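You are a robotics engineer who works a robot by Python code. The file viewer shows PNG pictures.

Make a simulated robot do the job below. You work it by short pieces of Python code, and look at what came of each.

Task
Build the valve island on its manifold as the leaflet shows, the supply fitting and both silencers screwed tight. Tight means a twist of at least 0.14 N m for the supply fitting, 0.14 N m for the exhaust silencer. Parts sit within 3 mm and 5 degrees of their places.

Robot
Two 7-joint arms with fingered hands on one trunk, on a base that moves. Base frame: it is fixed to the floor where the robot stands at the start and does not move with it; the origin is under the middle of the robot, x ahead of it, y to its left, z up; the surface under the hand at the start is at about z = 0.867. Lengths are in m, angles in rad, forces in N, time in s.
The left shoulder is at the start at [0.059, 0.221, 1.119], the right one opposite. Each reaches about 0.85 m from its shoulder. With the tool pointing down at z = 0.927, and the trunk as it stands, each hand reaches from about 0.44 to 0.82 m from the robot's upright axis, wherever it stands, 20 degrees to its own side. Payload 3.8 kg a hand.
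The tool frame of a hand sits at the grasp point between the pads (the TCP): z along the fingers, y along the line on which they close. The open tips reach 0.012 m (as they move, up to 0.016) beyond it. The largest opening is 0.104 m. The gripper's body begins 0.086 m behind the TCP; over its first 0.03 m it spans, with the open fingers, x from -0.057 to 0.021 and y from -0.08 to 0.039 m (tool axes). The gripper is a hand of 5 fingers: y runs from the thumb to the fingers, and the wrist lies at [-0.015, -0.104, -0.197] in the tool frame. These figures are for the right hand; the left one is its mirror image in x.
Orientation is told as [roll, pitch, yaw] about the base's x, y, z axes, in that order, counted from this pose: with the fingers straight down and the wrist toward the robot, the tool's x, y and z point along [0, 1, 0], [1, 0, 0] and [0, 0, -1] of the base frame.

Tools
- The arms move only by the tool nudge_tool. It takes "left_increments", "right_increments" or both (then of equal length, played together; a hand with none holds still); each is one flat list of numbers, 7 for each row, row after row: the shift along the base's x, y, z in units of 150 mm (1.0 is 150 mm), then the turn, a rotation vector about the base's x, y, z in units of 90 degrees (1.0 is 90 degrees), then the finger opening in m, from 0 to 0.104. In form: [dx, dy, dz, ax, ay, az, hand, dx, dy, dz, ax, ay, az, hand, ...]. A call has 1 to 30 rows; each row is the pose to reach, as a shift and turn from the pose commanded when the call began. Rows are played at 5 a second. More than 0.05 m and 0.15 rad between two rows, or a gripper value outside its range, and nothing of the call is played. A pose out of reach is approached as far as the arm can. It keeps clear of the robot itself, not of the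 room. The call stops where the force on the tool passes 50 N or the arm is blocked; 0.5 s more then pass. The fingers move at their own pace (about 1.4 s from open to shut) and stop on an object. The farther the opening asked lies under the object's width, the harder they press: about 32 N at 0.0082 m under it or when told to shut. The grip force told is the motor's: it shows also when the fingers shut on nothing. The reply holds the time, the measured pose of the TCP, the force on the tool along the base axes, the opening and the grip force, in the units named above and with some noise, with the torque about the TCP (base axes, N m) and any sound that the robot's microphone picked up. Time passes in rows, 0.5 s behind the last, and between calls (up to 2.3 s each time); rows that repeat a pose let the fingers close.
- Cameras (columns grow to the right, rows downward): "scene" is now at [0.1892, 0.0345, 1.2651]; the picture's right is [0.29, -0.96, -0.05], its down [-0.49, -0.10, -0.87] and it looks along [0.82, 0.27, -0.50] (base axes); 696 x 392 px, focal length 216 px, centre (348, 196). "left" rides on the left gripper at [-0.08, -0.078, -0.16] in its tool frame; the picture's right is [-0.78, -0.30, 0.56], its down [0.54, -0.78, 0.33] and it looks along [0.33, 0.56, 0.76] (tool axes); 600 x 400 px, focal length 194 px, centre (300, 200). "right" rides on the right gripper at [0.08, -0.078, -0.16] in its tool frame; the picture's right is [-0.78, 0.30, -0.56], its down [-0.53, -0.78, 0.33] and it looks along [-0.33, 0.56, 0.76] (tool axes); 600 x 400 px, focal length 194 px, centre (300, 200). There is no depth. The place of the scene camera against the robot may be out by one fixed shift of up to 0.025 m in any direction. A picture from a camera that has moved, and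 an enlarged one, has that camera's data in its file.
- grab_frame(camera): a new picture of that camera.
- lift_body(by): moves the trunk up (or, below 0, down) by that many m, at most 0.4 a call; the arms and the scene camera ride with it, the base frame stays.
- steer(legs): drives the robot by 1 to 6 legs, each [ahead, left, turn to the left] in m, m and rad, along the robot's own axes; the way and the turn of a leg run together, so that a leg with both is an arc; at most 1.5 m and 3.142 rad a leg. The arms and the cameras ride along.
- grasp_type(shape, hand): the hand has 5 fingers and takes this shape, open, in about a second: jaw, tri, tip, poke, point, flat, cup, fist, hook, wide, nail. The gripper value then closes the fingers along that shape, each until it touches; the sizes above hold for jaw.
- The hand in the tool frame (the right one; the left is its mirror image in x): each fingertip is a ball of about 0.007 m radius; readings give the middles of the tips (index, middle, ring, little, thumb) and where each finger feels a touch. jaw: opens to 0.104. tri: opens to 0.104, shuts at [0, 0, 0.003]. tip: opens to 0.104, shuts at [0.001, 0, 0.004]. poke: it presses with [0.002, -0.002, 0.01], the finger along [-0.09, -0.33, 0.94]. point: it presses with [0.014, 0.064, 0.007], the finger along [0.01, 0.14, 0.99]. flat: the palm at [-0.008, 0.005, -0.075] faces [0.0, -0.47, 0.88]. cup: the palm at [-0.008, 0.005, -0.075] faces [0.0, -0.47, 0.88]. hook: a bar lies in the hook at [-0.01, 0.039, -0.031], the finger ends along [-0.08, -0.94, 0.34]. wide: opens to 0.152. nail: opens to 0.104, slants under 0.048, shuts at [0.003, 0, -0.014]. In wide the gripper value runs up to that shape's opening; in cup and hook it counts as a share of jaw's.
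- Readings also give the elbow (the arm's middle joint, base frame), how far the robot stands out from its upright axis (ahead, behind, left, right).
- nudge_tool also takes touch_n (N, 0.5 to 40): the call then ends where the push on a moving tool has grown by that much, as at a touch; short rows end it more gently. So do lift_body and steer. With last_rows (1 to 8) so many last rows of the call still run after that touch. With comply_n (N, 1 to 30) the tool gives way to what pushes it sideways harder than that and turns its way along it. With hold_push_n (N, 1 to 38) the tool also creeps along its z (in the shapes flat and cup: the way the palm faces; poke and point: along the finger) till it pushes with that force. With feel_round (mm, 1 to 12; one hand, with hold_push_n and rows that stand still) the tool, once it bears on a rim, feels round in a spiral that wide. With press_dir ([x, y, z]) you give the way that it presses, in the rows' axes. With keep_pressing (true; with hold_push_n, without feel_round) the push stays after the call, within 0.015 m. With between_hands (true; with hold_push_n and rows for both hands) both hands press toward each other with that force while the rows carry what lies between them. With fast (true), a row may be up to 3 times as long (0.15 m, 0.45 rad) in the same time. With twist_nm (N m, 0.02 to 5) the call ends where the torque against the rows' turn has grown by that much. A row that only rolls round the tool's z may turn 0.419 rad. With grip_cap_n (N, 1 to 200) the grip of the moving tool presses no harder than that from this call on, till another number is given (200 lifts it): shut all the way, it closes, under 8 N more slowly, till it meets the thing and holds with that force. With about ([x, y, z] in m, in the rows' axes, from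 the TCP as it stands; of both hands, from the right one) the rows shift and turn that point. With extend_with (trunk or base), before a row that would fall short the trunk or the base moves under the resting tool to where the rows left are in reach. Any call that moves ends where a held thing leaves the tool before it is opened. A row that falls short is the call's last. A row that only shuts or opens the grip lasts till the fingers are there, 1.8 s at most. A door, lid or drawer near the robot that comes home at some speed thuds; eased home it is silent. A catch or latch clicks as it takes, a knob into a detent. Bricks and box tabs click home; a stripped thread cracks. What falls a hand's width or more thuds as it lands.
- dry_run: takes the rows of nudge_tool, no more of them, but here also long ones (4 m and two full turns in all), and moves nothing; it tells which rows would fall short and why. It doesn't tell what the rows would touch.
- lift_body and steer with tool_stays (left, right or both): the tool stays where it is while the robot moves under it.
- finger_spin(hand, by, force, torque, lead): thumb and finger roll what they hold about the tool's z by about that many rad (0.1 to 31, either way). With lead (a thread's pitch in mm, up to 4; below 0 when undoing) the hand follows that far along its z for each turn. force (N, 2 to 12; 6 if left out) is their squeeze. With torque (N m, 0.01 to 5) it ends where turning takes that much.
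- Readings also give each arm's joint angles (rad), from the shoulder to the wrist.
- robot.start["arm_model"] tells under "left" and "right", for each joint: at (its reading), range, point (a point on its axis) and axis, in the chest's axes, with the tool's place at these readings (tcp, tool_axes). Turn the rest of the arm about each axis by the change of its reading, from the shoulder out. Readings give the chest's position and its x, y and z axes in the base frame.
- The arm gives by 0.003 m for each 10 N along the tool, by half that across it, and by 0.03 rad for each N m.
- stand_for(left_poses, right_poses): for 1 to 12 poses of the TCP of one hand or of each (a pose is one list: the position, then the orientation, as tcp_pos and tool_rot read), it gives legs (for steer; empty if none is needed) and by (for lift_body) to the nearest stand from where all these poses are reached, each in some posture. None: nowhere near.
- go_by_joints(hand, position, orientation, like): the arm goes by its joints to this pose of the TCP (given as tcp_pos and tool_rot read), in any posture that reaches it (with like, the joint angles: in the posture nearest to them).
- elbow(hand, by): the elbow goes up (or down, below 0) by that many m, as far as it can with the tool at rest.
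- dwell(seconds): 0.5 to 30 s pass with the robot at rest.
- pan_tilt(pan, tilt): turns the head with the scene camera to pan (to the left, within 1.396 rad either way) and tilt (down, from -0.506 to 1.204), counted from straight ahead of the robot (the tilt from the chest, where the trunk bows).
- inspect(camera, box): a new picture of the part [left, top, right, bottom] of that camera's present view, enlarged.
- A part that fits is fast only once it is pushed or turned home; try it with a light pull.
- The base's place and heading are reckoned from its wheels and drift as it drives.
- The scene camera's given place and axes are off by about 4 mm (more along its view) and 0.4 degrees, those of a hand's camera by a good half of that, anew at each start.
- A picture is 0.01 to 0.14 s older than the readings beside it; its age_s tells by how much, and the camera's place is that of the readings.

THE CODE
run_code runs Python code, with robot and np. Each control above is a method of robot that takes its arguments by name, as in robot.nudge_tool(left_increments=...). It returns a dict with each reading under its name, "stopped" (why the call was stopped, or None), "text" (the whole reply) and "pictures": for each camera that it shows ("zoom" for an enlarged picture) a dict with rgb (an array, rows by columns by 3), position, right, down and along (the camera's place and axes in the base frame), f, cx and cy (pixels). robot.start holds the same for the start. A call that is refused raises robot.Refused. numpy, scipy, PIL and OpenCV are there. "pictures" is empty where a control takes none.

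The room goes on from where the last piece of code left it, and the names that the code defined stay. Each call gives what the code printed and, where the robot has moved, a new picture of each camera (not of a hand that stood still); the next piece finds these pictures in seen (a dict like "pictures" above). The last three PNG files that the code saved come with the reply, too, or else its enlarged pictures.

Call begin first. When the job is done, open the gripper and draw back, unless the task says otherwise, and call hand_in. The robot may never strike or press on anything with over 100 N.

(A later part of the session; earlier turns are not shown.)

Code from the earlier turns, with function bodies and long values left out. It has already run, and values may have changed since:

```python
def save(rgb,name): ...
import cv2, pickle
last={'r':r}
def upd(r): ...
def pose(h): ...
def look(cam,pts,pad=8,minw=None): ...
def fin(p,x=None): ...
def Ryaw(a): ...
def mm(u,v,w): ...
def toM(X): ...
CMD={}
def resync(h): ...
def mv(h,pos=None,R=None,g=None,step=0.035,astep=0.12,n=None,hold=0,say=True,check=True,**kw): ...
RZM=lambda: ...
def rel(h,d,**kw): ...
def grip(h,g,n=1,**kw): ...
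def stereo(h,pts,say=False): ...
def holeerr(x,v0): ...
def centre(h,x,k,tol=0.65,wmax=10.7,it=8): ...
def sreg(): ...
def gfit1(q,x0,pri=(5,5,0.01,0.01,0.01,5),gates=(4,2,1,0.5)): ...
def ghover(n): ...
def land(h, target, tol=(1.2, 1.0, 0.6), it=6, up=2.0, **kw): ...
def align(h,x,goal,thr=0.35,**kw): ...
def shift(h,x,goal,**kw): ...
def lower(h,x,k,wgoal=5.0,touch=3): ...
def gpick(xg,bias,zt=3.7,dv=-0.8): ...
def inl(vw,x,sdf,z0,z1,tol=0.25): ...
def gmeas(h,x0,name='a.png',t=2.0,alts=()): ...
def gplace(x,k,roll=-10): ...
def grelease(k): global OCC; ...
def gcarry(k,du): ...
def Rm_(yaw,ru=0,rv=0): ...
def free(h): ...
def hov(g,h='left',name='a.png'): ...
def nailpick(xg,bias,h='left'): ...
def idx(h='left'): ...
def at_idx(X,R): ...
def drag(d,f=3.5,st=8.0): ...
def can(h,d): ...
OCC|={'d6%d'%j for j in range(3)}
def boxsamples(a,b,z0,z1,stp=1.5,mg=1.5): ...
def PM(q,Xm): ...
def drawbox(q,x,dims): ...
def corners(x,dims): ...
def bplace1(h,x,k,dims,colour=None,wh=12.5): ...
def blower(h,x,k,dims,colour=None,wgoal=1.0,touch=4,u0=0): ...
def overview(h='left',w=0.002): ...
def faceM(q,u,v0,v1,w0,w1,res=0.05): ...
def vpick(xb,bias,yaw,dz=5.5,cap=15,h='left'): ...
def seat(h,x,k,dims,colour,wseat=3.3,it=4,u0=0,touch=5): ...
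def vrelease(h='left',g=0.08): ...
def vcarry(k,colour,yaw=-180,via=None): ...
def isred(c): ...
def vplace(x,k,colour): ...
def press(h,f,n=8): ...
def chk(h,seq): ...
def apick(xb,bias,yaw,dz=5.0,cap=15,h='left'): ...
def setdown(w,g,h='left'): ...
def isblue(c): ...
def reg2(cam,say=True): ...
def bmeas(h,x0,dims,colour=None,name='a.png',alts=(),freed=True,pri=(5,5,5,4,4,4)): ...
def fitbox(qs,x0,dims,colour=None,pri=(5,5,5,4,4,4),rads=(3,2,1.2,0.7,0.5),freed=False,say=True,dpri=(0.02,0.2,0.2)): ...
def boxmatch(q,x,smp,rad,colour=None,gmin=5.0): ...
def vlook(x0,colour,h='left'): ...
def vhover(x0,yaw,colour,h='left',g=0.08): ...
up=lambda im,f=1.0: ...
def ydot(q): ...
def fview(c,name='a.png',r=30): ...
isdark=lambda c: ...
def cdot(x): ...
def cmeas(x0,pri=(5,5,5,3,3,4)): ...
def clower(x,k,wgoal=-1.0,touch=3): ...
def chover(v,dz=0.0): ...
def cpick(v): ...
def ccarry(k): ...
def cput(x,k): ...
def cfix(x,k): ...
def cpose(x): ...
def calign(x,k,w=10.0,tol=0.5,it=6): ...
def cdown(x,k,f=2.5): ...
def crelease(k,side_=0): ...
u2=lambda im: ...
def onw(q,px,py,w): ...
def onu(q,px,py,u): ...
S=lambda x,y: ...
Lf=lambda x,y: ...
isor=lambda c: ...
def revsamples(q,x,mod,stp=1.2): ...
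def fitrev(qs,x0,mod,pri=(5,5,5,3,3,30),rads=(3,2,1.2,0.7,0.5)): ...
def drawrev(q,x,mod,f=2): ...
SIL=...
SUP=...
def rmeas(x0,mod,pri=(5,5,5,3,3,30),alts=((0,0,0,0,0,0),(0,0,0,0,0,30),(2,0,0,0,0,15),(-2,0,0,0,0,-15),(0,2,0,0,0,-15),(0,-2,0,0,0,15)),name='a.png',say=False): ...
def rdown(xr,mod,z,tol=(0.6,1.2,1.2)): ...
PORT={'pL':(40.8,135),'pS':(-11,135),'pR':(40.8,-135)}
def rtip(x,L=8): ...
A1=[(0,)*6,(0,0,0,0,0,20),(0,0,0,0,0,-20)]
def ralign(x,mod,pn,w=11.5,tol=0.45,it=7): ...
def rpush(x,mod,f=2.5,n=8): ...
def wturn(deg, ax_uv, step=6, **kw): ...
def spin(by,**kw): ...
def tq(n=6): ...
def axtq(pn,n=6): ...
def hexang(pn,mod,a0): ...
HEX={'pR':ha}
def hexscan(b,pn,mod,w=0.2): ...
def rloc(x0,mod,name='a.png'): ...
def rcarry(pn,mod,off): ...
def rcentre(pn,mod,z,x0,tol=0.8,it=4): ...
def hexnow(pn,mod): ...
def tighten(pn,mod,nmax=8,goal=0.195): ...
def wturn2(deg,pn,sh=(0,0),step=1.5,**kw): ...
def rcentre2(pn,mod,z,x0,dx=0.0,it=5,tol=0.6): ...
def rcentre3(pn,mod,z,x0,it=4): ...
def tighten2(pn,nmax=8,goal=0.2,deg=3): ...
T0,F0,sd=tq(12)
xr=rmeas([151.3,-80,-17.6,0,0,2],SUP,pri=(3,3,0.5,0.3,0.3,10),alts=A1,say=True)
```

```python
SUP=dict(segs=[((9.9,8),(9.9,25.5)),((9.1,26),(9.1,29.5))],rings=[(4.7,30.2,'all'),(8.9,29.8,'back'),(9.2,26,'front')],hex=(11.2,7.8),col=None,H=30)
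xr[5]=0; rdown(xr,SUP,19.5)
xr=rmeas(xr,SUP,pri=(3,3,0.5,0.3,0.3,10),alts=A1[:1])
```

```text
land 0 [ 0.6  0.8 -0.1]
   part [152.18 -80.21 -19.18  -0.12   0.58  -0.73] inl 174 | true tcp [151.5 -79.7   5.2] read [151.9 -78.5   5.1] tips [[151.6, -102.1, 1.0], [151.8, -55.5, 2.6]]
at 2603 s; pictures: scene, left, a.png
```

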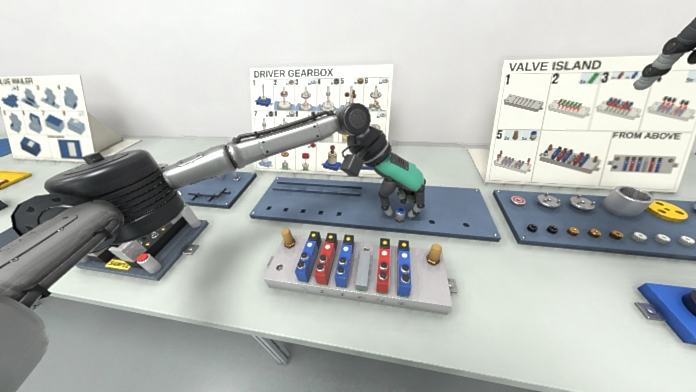

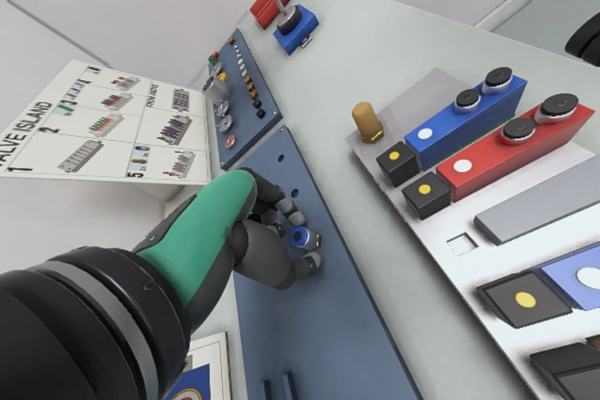

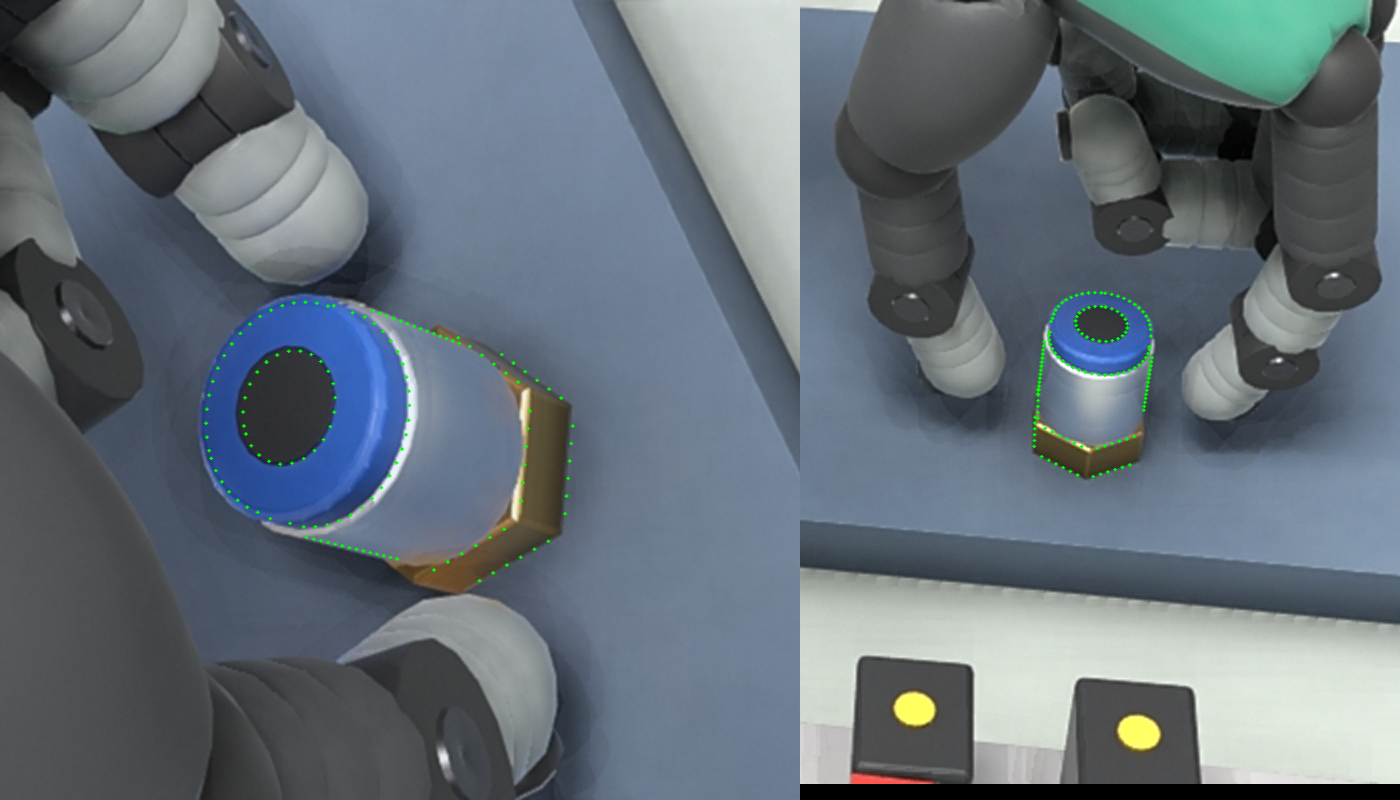

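```python
off=np.array([0.3,1.0,23.0])
grip('left',0.0,n=6,grip_cap_n=8)
rel('left',(0,0,15),step=0.003,touch_n=8); assert not free('left')
wz=30+off[2]
mv('left',mm(151.5,-79,wz),step=0.007,say=False)
mv('left',mm(110,-40,wz),step=0.012,say=False); assert not free('left')
mv('left',mm(110,182,wz),step=0.015); assert not free('left')
mv('left',mm(-11,182,wz),step=0.012); assert not free('left')
mv('left',mm(-11,150,wz-8),step=0.008,say=False)
mv('left',mm(*(np.array([-11,135,15])+off)),step=0.005,hold=2); OCC.add('pS')
xr=rmeas(np.r_[toM(pose('left')[0])-off,0,0,0],SUP,say=True)
```

```text
l t=2607 M[151.9 -78.8   5.1] rot[  0.3   0.1 -90.7] F[0.05, -0.85, 0.07] gap 16.0 grip 8.2 q[ 1.5  0.7 -1.3  1.5  1.8 -1.1 -0.7] elb 1.07 | left_touch: [[-0.0002, 0.0082, 0.0045], -, -, -, [-0.0006, -0.0129, 0.0028]]
l t=2609 M[151.3 -78.8  17.6] rot[  0.3   0.  -90.6] F[0.3, -0.4, 0.4] gap 15.9 grip 8.1 q[ 1.5  0.7 -1.3  1.5  1.8 -1.1 -0.7] elb 1.08 | left_touch: [[-0.0001, 0.008, 0.0038], -, -, -, [0.0011, -0.0118, 0.0034]]
l t=2615 M[109.2 182.7  52.5] rot[  0.3  -0.1 -90.5] F[-0.1, -0.4, -0.6] gap 16.0 grip 8.6 q[ 1.4  1.3 -1.2  1.7  2.1 -1.4 -1.1] elb 1.11 | left_touch: [[0.0, 0.0071, 0.0042], -, -, -, [-0.0001, -0.0118, 0.0027]]
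l t=2618 M[-11.  181.8  51.8] rot[  0.4   0.1 -90.5] F[0.1, 0.2, 0.4] gap 16.0 grip 7.4 q[ 1.4  1.8 -1.2  2.2  2.2 -1.2 -1.1] elb 1.15 | left_touch: [[0.0, 0.0084, 0.0042], -, -, -, [0.0001, -0.0117, 0.0037]]
l t=2621 M[-11.1 136.   39.5] rot[  0.1   0.  -90.5] F[0.18, -0.04, -0.45] gap 16.0 grip 8.3 q[ 1.3  1.6 -1.1  2.3  2.1 -1.1 -0.9] elb 1.13 | left_touch: [[-0.0004, 0.0092, 0.0045], -, -, -, [-0.0002, -0.0121, 0.0031]]
   reg left 505 inl 434 med 0.083 x [-1.55 -0.21  0.55] [ 0.03  0.28 -0.03]
   reg scene 697 inl 562 med 0.111 x [-0.09 -1.43  0.17] [-0.23  0.01  0.02]
   part [ -9.98 138.14  16.45  -1.4    0.43  -1.28] inl 176 | true tcp [-10.5 135.2  39.6] read [-11.  136.   39.6] tips [[-12.6, 122.9, 35.5], [-10.1, 152.2, 36.5]]
at 2624 s; pictures: scene, left, a.png
```

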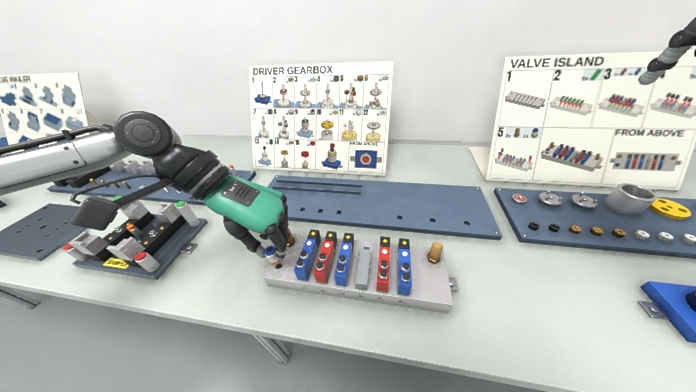

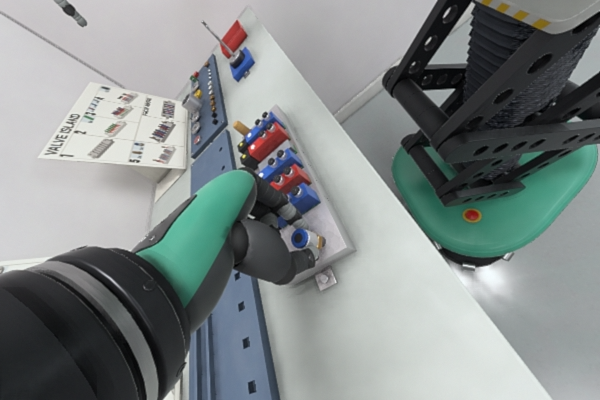

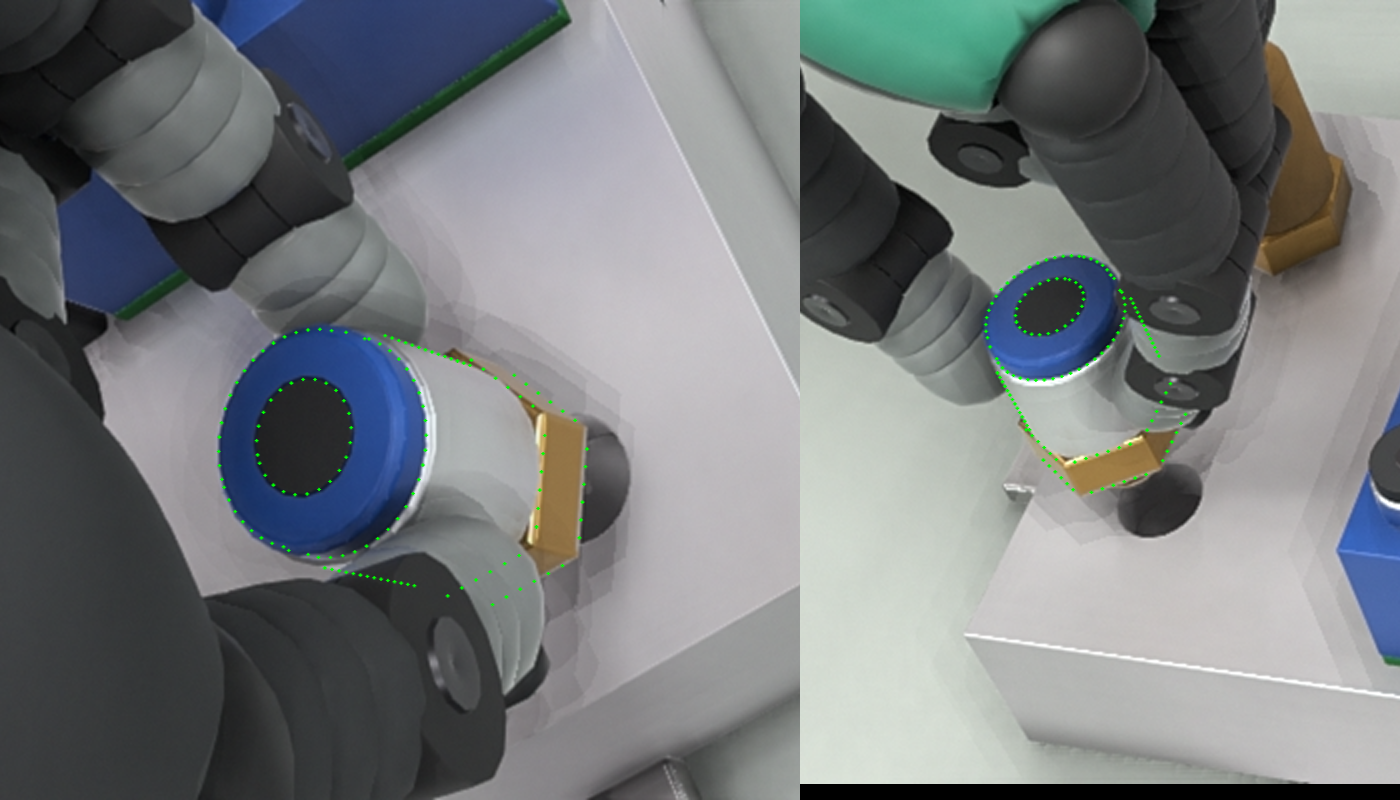

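```python
xr=ralign(xr,SUP,'pS',w=11.5,tol=0.5); xr=rpush(xr,SUP,2.5,n=10)
```

```text
part [-10.69 134.16  11.96  -1.49   0.66  -0.24] inl 181 | true tcp [-10.8 130.6  32.5] read [-11.4 131.7  33.6] tips [[-12.9, 118.3, 28.4], [-12.3, 147.3, 29.8]]
   part [-10.81 135.96  11.84  -3.23  -0.13  -0.19] inl 184 | true tcp [-10.6 133.2  33.2] read [-11.9 135.2  34.2] tips [[-12.7, 121.0, 29.1], [-12.1, 150.0, 30.5]]
   part [-10.65 134.78  11.19  -2.23   0.08  -2.06] inl 184 | true tcp [ -9.4 132.1  31.3] read [-11.7 133.2  32.8] tips [[-11.5, 119.9, 27.2], [-9.5, 150.4, 28.6]]
   part [-10.65 136.15  11.15  -1.24  -0.19  -0.28] inl 171 | true tcp [-10.9 134.8  30.5] read [-11.5 135.1  32.9] tips [[-12.4, 122.9, 26.8], [-12.2, 152.0, 27.9]]
   part [-11.01 134.62  11.78  -1.31  -0.14   0.47] inl 182 | true tcp [-11.8 133.1  32.1] read [-13.2 133.1  34.5] tips [[-13.2, 121.2, 28.4], [-11.5, 150.1, 29.7]]
   part [-10.79 135.72  10.81  -1.24  -0.21   0.22] inl 183 | true tcp [-11.3 133.   31.5] read [-12.7 133.2  32.6] tips [[-12.7, 121.2, 27.8], [-11.0, 150.0, 29.1]]
   part [-10.99 134.43  11.19  -1.22  -0.4    0.92] inl 179 | true tcp [-10.4 131.6  32.4] read [-12.3 131.9  33.8] tips [[-11.8, 119.8, 28.7], [-10.7, 148.5, 29.7]]
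   aligned 6 [-10.93 134.26   3.2 ]
l t=2671 M[-11.8 133.4  27.6] rot[  0.3   0.  -90.6] F[-0.13, 0.25, 0.47] gap 14.2 grip 8.0 q[ 1.3  1.6 -1.2  2.3  2.1 -1.1 -0.9] elb 1.13 | left_touch: [[0.0016, 0.008, 0.004], -, -, -, [0.0009, -0.0118, 0.0037]]
   part [-11.45 134.93   5.62  -0.24   0.59  -0.93] inl 186 | true tcp [-10.6 132.1  24.4] read [-11.8 133.4  27.6] tips [[-12.0, 120.2, 20.7], [-10.9, 149.0, 21.7]]
at 2674 s; pictures: scene, left, a.png
```

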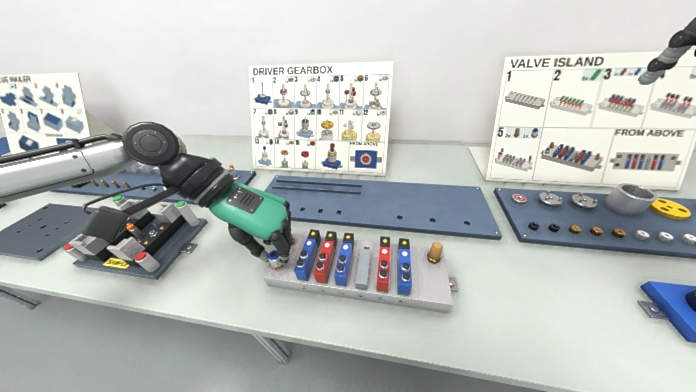

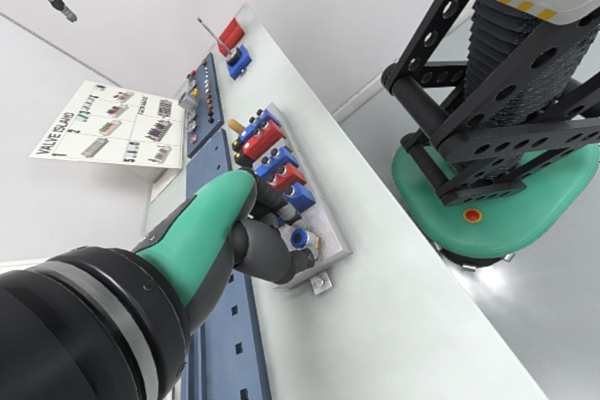

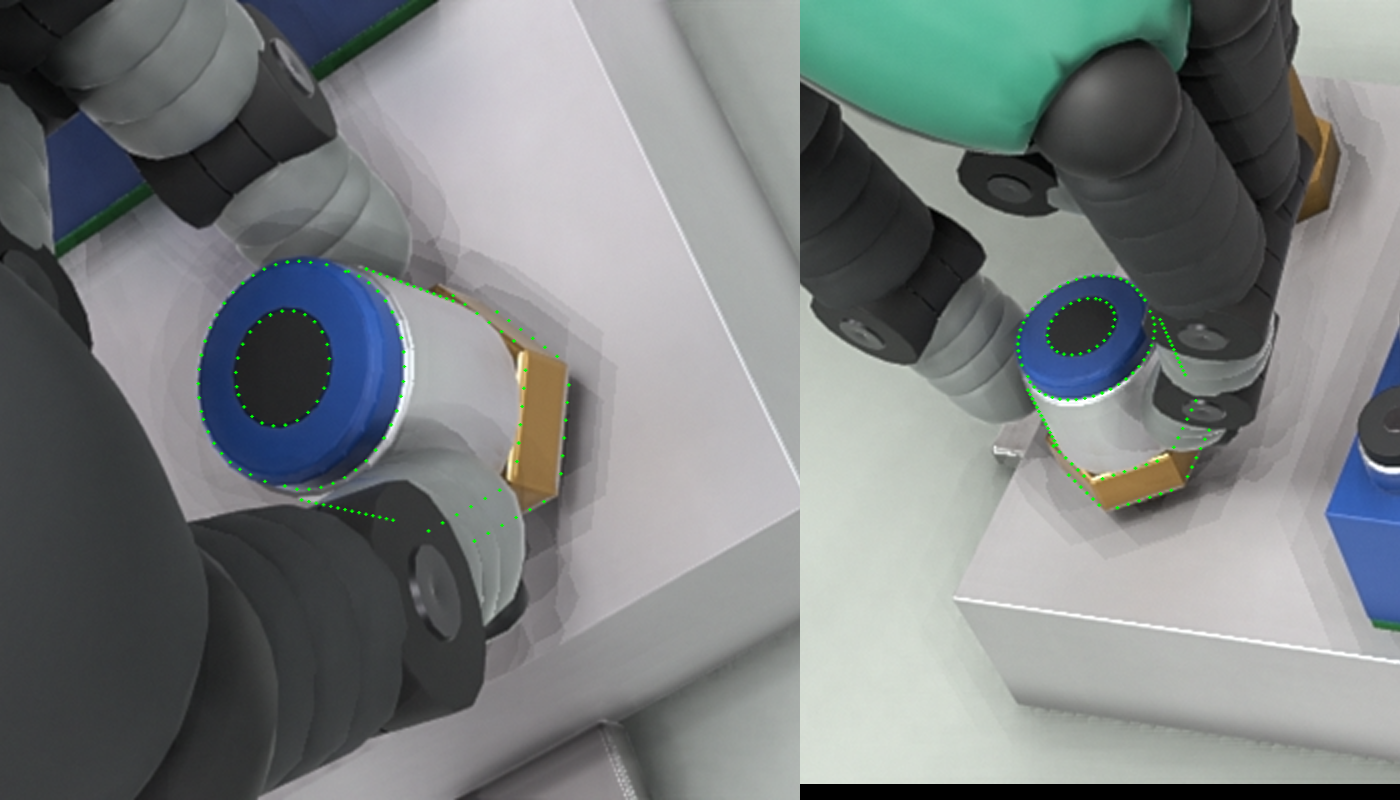

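```python
chk('left',[((-11.8,133.4,27.6),-135)])
xr=rpush(xr,SUP,3.0,n=8)
r=wturn(-45,PORT['pS'],hold_push_n=2.5,twist_nm=0.12)
grip('left',0.029,n=2); assert free('left')
mv('left',pose('left')[0],R=Ryaw(-90),astep=0.1,hold=1)
x0=xr.copy(); x0[5]-=42; xr=rmeas(x0,SUP,alts=A1)
xr=rcentre2('pS',SUP,25,xr,dx=0.3,it=5,tol=0.8)
```

```text
((-11.8, 133.4, 27.6), -135) 2 every row is in reach
l t=2678 M[-11.9 133.4  27.6] rot[  0.3   0.  -90.6] F[-0.28, 0.5, 2.44] gap 14.2 grip 8.0 q[ 1.3  1.6 -1.2  2.3  2.1 -1.1 -0.9] elb 1.13 | left_touch: [[0.0014, 0.0077, 0.0039], -, -, -, [0.0009, -0.012, 0.0027]]
   part [-11.43 134.92   5.6   -0.27   0.52  -1.17] inl 183 | true tcp [-10.7 132.1  24.2] read [-11.9 133.4  27.5] tips [[-12.1, 120.2, 20.5], [-11.0, 149.0, 21.5]]
l t=2685 M[-15.3 133.9  26.8] rot[   0.4    0.2 -135.5] F[1.45, 2.01, 1.34] gap 14.2 grip 7.8 q[ 1.3  1.3 -1.1  2.1  2.1 -1.6 -1.5] elb 1.10 | left_touch: [[-0.0004, 0.0056, 0.0044], -, -, -, [0.0014, -0.0136, 0.0029]]
   torque [0.04, 0.0, 0.06]
l t=2687 M[-15.2 132.7  26.1] rot[   0.3    0.2 -135.3] F[0.72, 0.75, 0.82] gap 28.7 grip 0.0 q[ 1.3  1.3 -1.1  2.1  2.1 -1.6 -1.5] elb 1.10
l t=2689 M[-14.9 132.   26. ] rot[ -0.3  -0.2 -90.1] F[0.3, 0.2, -0.2] gap 28.7 grip 0.1 q[ 1.2  1.6 -1.1  2.3  2.1 -1.1 -0.9] elb 1.13
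   part [-11.33 135.07   5.35  -0.34   0.3  -46.56] inl 186 | true tcp [-14.8 132.2  23.6] read [-15.1 132.1  26. ] tips [[-14.7, 110.2, 19.9], [-14.1, 155.3, 20.2]]
   err tool [ 4.53 -2.84 -4.86]
   land 1 [-0.1  0.2 -0.7]
   part [-11.31 135.02   5.37  -0.27   0.34 -42.3 ] inl 188 | true tcp [ -9.3 132.6  28.6] read [-10.5 135.2  30. ] tips [[-9.3, 110.6, 25.0], [-8.7, 155.7, 25.2]]
   err tool [-0.86 -2.41  0.26]
   land 3 [0.8 1.  1. ]
   part [-11.34 135.07   5.38  -0.23   0.39 -42.3 ] inl 184 | true tcp [ -9.5 138.5  29.9] read [-10.5 138.5  30.7] tips [[-9.5, 116.5, 26.2], [-8.9, 161.6, 26.5]]
   err tool [-0.65  3.54  1.52]
   land 3 [ 1.  -1.3 -0.1]
   part [-11.38 134.99   5.34  -0.44   0.35 -42.8 ] inl 185 | true tcp [ -9.9 134.2  26.9] read [-10.3 133.5  29. ] tips [[-9.8, 112.2, 23.2], [-9.3, 157.3, 23.6]]
   err tool [-0.29 -0.79 -1.44]
at 2716 s; pictures: scene, left, a.png
```

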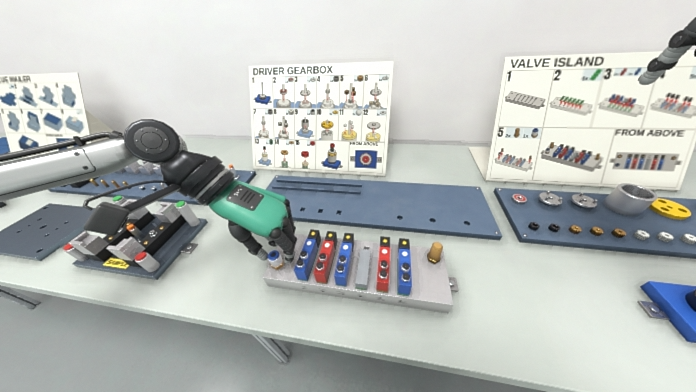

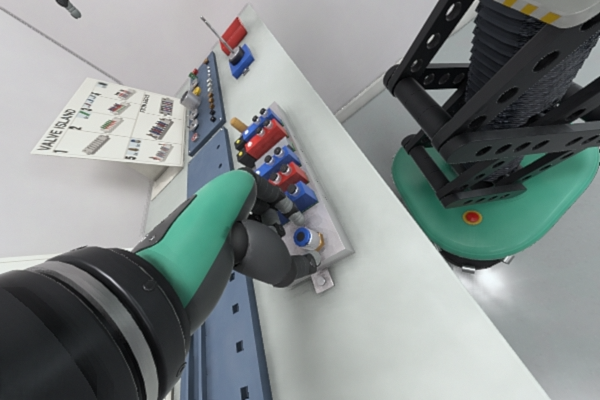

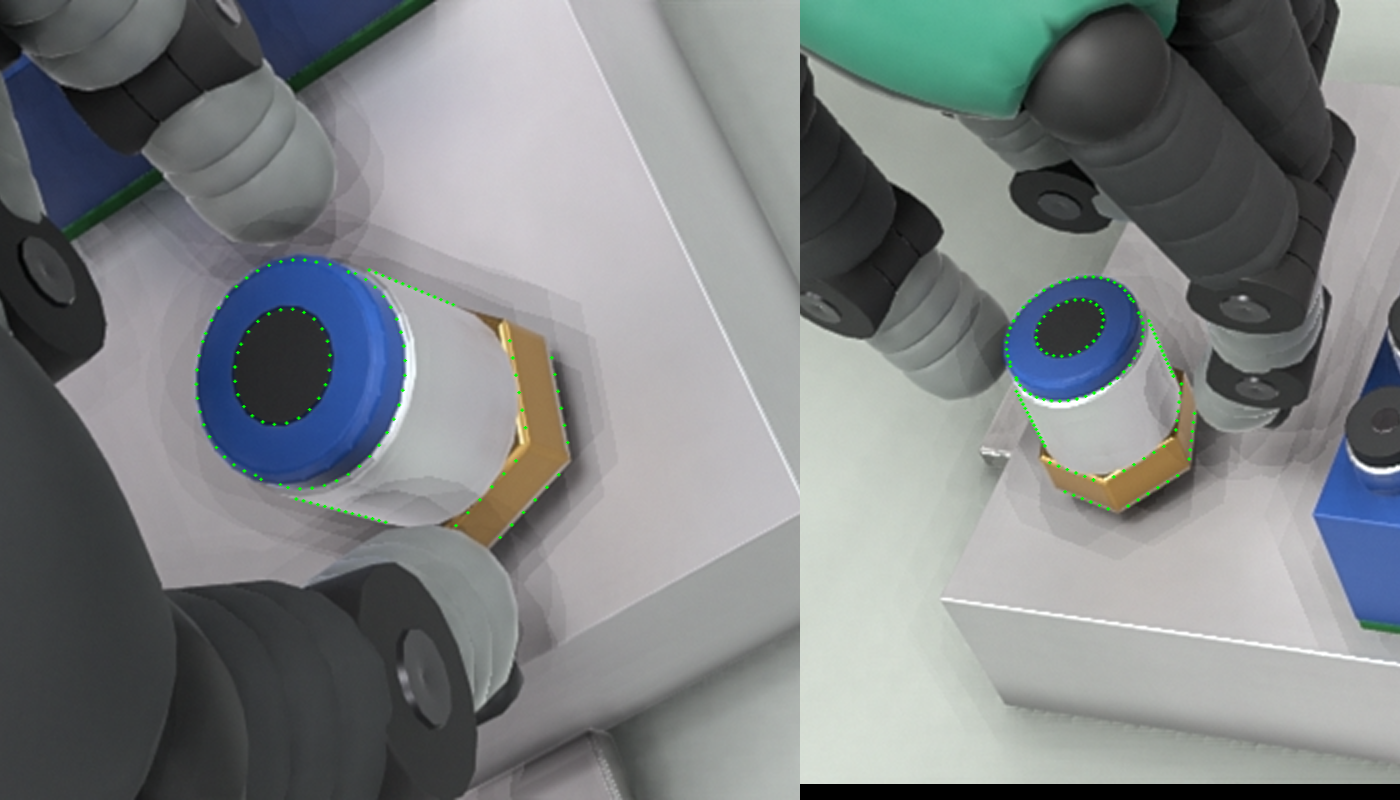

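```python
r=spin(9,lead=2.0,force=6)
xr=rmeas([*PORT['pS'],2,0,0,0],SUP)
```

```text
l t=2755 M[-10.6 133.7  27.1] rot[ -0.3  -0.2 -90.1] F[-0.21, 1.05, -0.01] gap 22.4 grip 0.1 q[ 1.2  1.6 -1.1  2.3  2.1 -1.1 -0.9] elb 1.13 | fingers rolled: 8.971 | strokes: 17
['fingers rolled: 8.971', 'strokes: 17']
   part [-11.46 135.12   1.47   0.21   0.75  -0.16] inl 188 | true tcp [ -8.6 133.4  27.1] read [-10.6 133.7  27.1] tips [[-9.9, 114.5, 22.9], [-8.9, 154.0, 23.7]]
at 2759 s; pictures: scene, left, a.png
```

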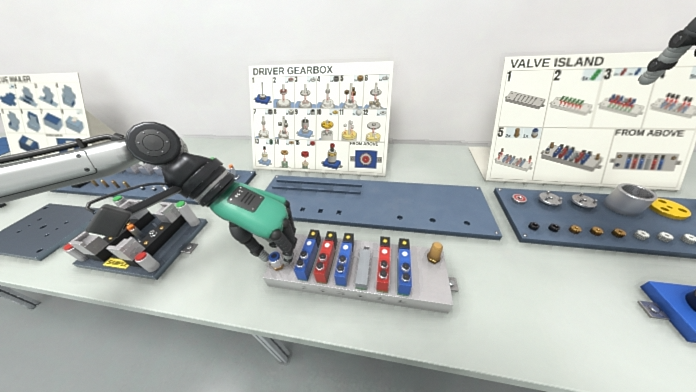

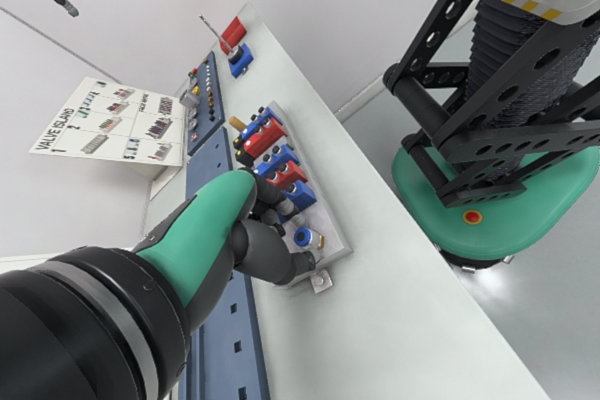

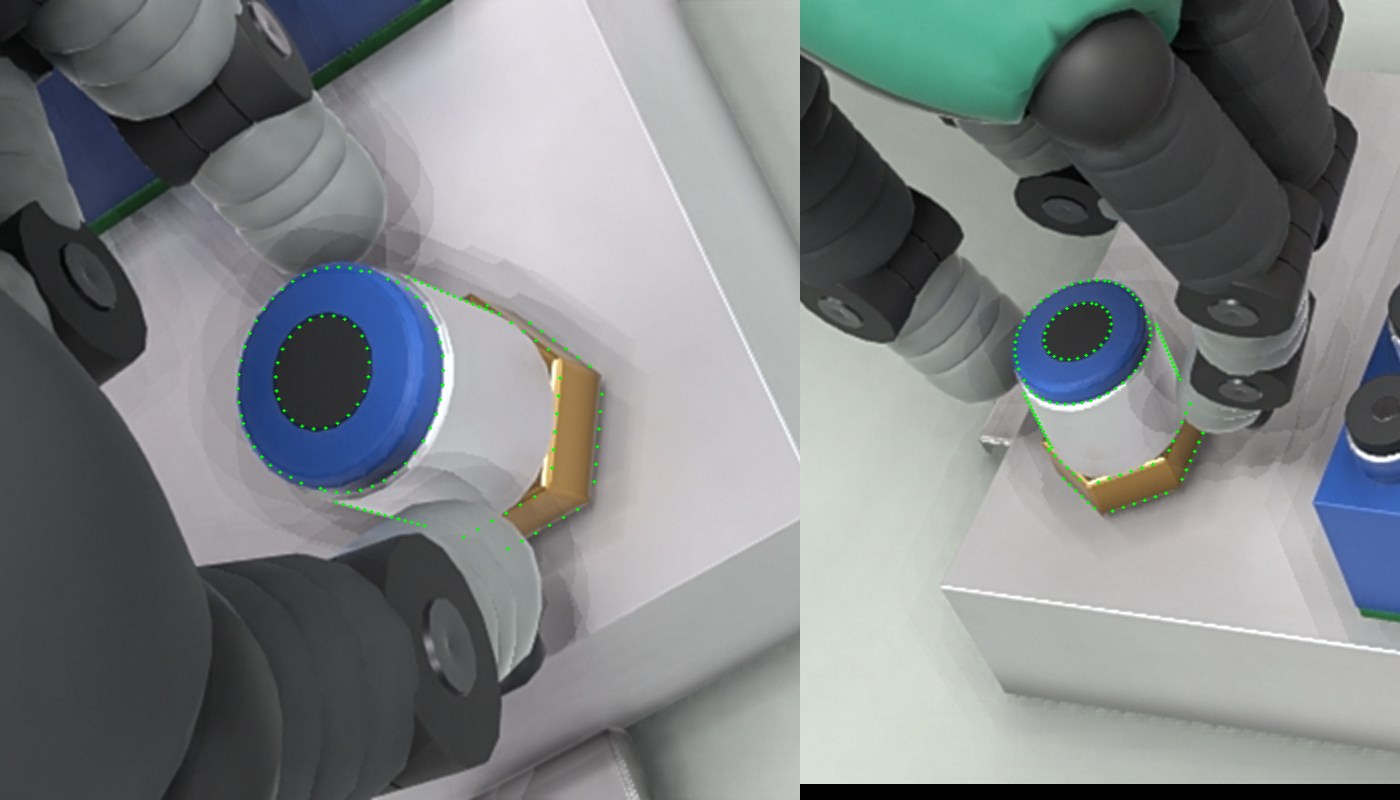

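```python
grip('left',0.029)
xr=rcentre2('pS',SUP,21,xr,dx=0.3,it=4,tol=0.9)
r=spin(3.8,force=6)
xr=rmeas([*PORT['pS'],0,0,0,0],SUP)
```

```text
l t=2761 M[-10.6 133.7  27.1] rot[ -0.3  -0.2 -90.1] F[-0.23, 0.02, -0.15] gap 27.2 grip 0.1 q[ 1.2  1.6 -1.1  2.3  2.1 -1.1 -0.9] elb 1.13
   err tool [-1.5  -1.58  2.72]
   land 3 [ 0.6  0.4 -0.8]
   part [-11.47 135.06   1.59   0.19   0.65  -0.17] inl 197 | true tcp [ -9.7 135.1  22.3] read [-11.7 135.6  23.6] tips [[-8.6, 112.9, 18.5], [-9.8, 158.6, 18.7]]
   err tool [-0.45  0.12 -2.07]
l t=2784 M[-11.8 135.4  23.9] rot[ -0.3  -0.2 -90.1] F[-0.05, -0.83, 0.49] gap 20.5 grip 0.0 q[ 1.2  1.6 -1.1  2.3  2.1 -1.1 -1. ] elb 1.13 STOPPED: it turns too hard, or the strokes slip, at about 0.09 N m | fingers rolled: 3.421 | strokes: 6 | stopped: it turns too hard, or the strokes slip, at about 0.09 N m
['fingers rolled: 3.421', 'strokes: 6', 'stopped: it turns too hard, or the strokes slip, at about 0.09 N m']
   part [-11.38 134.97   0.44   0.08   0.55  21.3 ] inl 201 | true tcp [ -9.9 135.1  22.8] read [-11.8 135.4  24. ] tips [[-10.2, 115.0, 18.3], [-10.4, 155.2, 19.9]]
at 2787 s; pictures: scene, a.png
```

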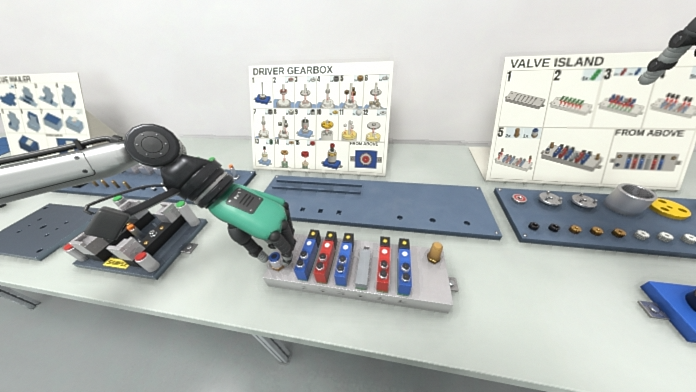

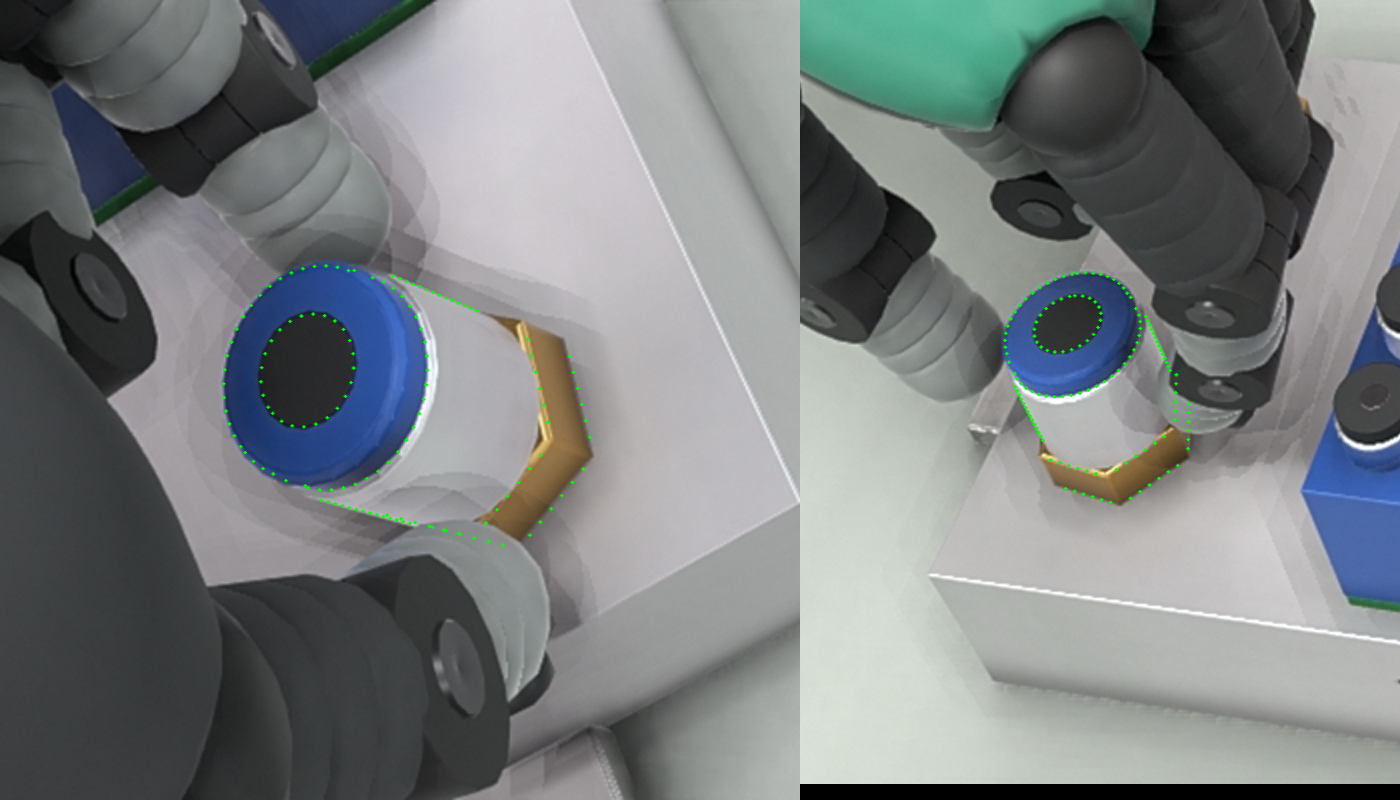

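```python
grip('left',0.029); mv('left',CMD['left']['p'],R=Ryaw(-80),astep=0.08,hold=1,touch_n=4)
xr=rmeas(xr,SUP,alts=A1[:1],pri=(2,2,3,1,1,20))
xr=rcentre2('pS',SUP,19,xr,dx=0.7,it=7,tol=0.5)
T0,F0,sd=tq(12); print('base',np.round(T0,3),np.round(F0,2))
grip('left',0.0,n=8,grip_cap_n=32)
t=tighten2('pS',nmax=8,deg=3.5); print('hex',hexnow('pS',SUP)); save(drawrev(*last['hb'],SUP),'a.png')
```

```text
l t=2790 M[-11.8 135.4  23.9] rot[ -0.3  -0.2 -90.1] F[0.05, -0.16, 0.3] gap 26.8 grip 0.1 q[ 1.2  1.6 -1.1  2.3  2.1 -1.1 -1. ] elb 1.13
l t=2791 M[-12.3 134.8  24.5] rot[  0.2   0.1 -80.1] F[-0.3, 0.0, 0.3] gap 26.7 grip 0.0 q[ 1.2  1.7 -1.1  2.3  2.  -1.  -0.8] elb 1.14
   part [-11.22 134.79   0.39  -0.32   0.4   20.86] inl 207 | true tcp [ -9.7 134.2  22.8] read [-12.2 134.8  24.4] tips [[-6.6, 113.8, 18.5], [-13.9, 155.9, 19.7]]
   err tool [ 0.11 -1.05  0.41]
base [-0.008 -0.011  0.01 ] [-0.05  0.1   0.07]
l t=2804 M[-12.3 135.3  24. ] rot[  0.1  -0.3 -80.1] F[-0.28, 0.81, 0.16] gap 11.0 grip 32.6 q[ 1.2  1.7 -1.1  2.3  2.  -1.  -0.8] elb 1.14 | left_touch: [[0.0001, 0.011, 0.0035], -, -, -, [0.0001, -0.0084, 0.0032]]
   twist -0.023 (at tcp -0.025) F [-1.   1.6  0. ] grip 31.9 tips [[0.0, 13.9, 4.1], [0.2, -12.9, 3.4]]
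   fx -0.8
l t=2808 M[-12.  135.3  24. ] rot[  0.2  -0.2 -83.2] F[0.41, 2.93, -0.06] gap 11.0 grip 31.9 q[ 1.2  1.7 -1.1  2.3  2.1 -1.  -0.9] elb 1.14 | left_touch: [[-0.0002, 0.0108, 0.0043], -, -, -, [-0.0011, -0.0087, 0.0033]]
   twist 0.039 (at tcp 0.035) F [ 0.7  2.8 -0.1] grip 31.9 tips [[0.0, 13.9, 4.1], [-1.3, -13.3, 3.1]]
   fx 1.4
l t=2812 M[-10.3 136.4  24. ] rot[  0.3  -0.2 -86.8] F[1.15, 2.99, -0.06] gap 11.0 grip 32.3 q[ 1.2  1.7 -1.1  2.3  2.1 -1.  -0.9] elb 1.14 | left_touch: [[-0.0005, 0.0106, 0.0034], -, -, -, [-0.001, -0.0076, 0.0038]]
   twist 0.110 (at tcp 0.103) F [ 1.   2.5 -0.1] grip 31.6 tips [[0.0, 13.9, 4.1], [-1.3, -13.3, 3.1]]
   fx 1.0
l t=2816 M[-10.3 136.3  24. ] rot[  0.5  -0.4 -90.1] F[0.42, 2.66, 0.08] gap 11.6 grip 32.2 q[ 1.2  1.7 -1.1  2.3  2.1 -1.1 -1. ] elb 1.13 | left_touch: [[-0.0016, 0.0115, 0.0043], -, -, -, [-0.002, -0.0085, 0.0019]]
   twist 0.132 (at tcp 0.125) F [1.  2.6 0. ] grip 31.7 tips [[0.0, 13.9, 4.1], [-1.3, -13.3, 3.1]]
   fx 1.2
l t=2820 M[-10.3 136.2  24. ] rot[  0.4  -0.5 -93.6] F[1.59, 3.39, -0.12] gap 11.6 grip 32.3 q[ 1.2  1.6 -1.1  2.3  2.1 -1.1 -1. ] elb 1.13 | left_touch: [[-0.0006, 0.0109, 0.0039], -, -, -, [-0.0001, -0.0094, 0.0029]]
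   twist 0.158 (at tcp 0.150) F [ 1.1  3.2 -0.1] grip 32.0 tips [[0.0, 13.9, 4.1], [-1.3, -13.3, 3.1]]
   fx 1.4
l t=2825 M[-10.4 136.2  24. ] rot[  0.3   0.1 -97. ] F[1.13, 2.79, 0.05] gap 11.6 grip 32.0 q[ 1.2  1.6 -1.1  2.2  2.1 -1.2 -1.1] elb 1.13 | left_touch: [[-0.0013, 0.012, 0.0041], -, -, -, [-0.0002, -0.0089, 0.0037]]
   twist 0.185 (at tcp 0.180) F [ 1.3  2.3 -0. ] grip 31.8 tips [[0.0, 13.9, 4.1], [0.0, -12.7, 2.7]]
   fx 0.9
l t=2829 M[-10.5 136.2  23.9] rot[  -0.1   -0.1 -100.4] F[1.27, 3.17, -0.06] gap 11.5 grip 32.3 q[ 1.2  1.6 -1.1  2.2  2.1 -1.2 -1.1] elb 1.13 | left_touch: [[-0.0012, 0.0112, 0.0043], -, -, -, [0.0003, -0.0089, 0.0035]]
   twist 0.204 (at tcp 0.197) F [ 1.5  2.9 -0.1] grip 31.3 tips [[0.0, 13.9, 4.1], [0.0, -12.7, 2.7]]
   fx 1.4
hex 7.0
at 2834 s; pictures: scene, left, a.png
```

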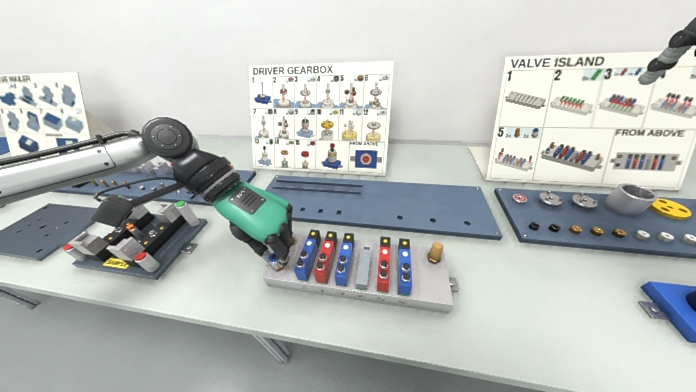

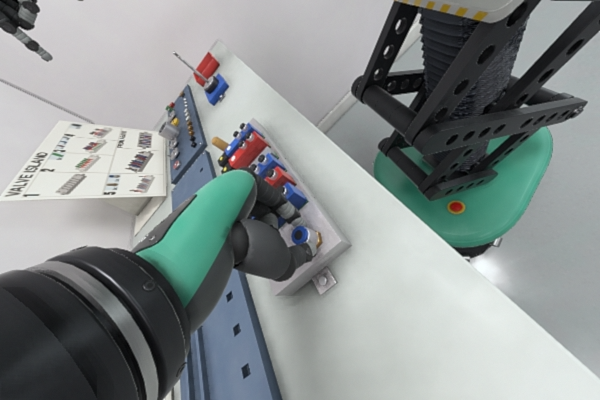

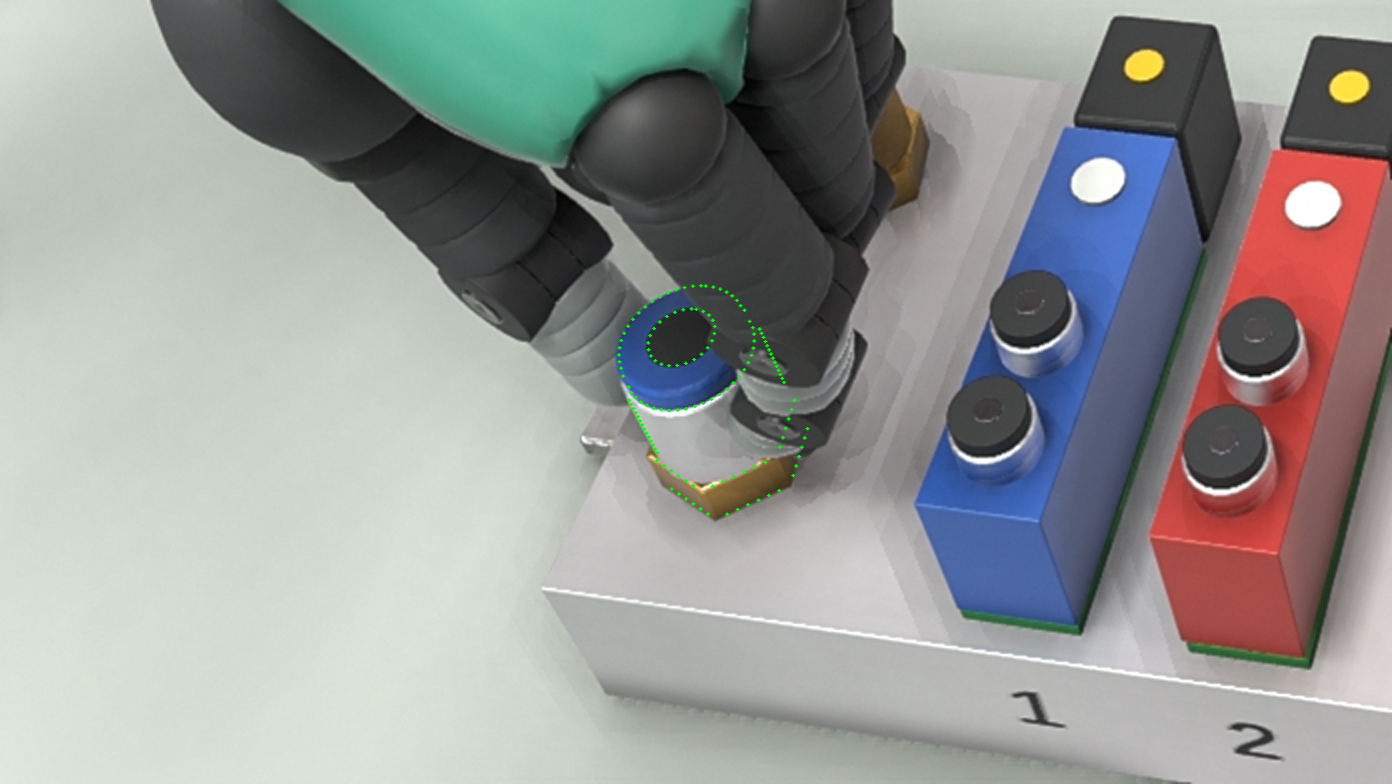

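```python
grip('left',0.031,n=3); resync('left'); assert free('left'); axtq('pS',6); HEX['pS']=hexnow('pS',SUP); print(HEX)
rel('left',(0,0,22),step=0.005,touch_n=4,say=False); rel('left',(0,0,40),step=0.012,say=False)
mv('left',mm(150,60,100),R=Ryaw(-90),step=0.03)
upd(robot.dwell(seconds=0.5)); xl=reg2('left'); xs=reg2('scene')
allpts=[mm(u,v,w) for u in (-38,66) for v in (-158,158) for w in (-5,40)]
a=fin(look('left',allpts,pad=3),xl); b=fin(look('scene',allpts,pad=3),xs)
u2=lambda im:cv2.resize(np.asarray(im),None,fx=2,fy=2,interpolation=cv2.INTER_CUBIC)
save(u2(a['rgb']),'a.png'); save(u2(b['rgb']),'b.png')
```

```text
l t=2838 M[-12.  134.4  23.7] rot[  -0.1   -0.1 -100.9] F[0.44, 0.64, -0.29] gap 32.7 grip 0.0 q[ 1.2  1.6 -1.1  2.2  2.1 -1.2 -1.1] elb 1.12
   twist -0.003 (at tcp -0.003) F [ 0.  -0.1 -0.1] grip 0.0 tips [[0.2, 22.0, 3.9], [-0.3, -23.7, 2.9]]
{'pR': np.float64(6.0), 'pL': np.float64(9.0), 'pS': np.float64(5.0)}
l t=2849 M[150.2  56.9  99.2] rot[  0.3  -0.2 -90.1] F[-1.3, -1.2, 0.0] gap 32.7 grip 0.0 q[ 1.5  1.  -1.1  1.6  1.9 -1.4 -0.8] elb 1.09
   reg left 711 inl 587 med 0.116 x [-2.13  1.34  1.92] [-0.01  0.43 -0.34]
   reg scene 689 inl 567 med 0.104 x [-0.01 -1.09  0.18] [-0.19  0.    0.02]
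at 2852 s; pictures: scene, left, a.png, b.png
```

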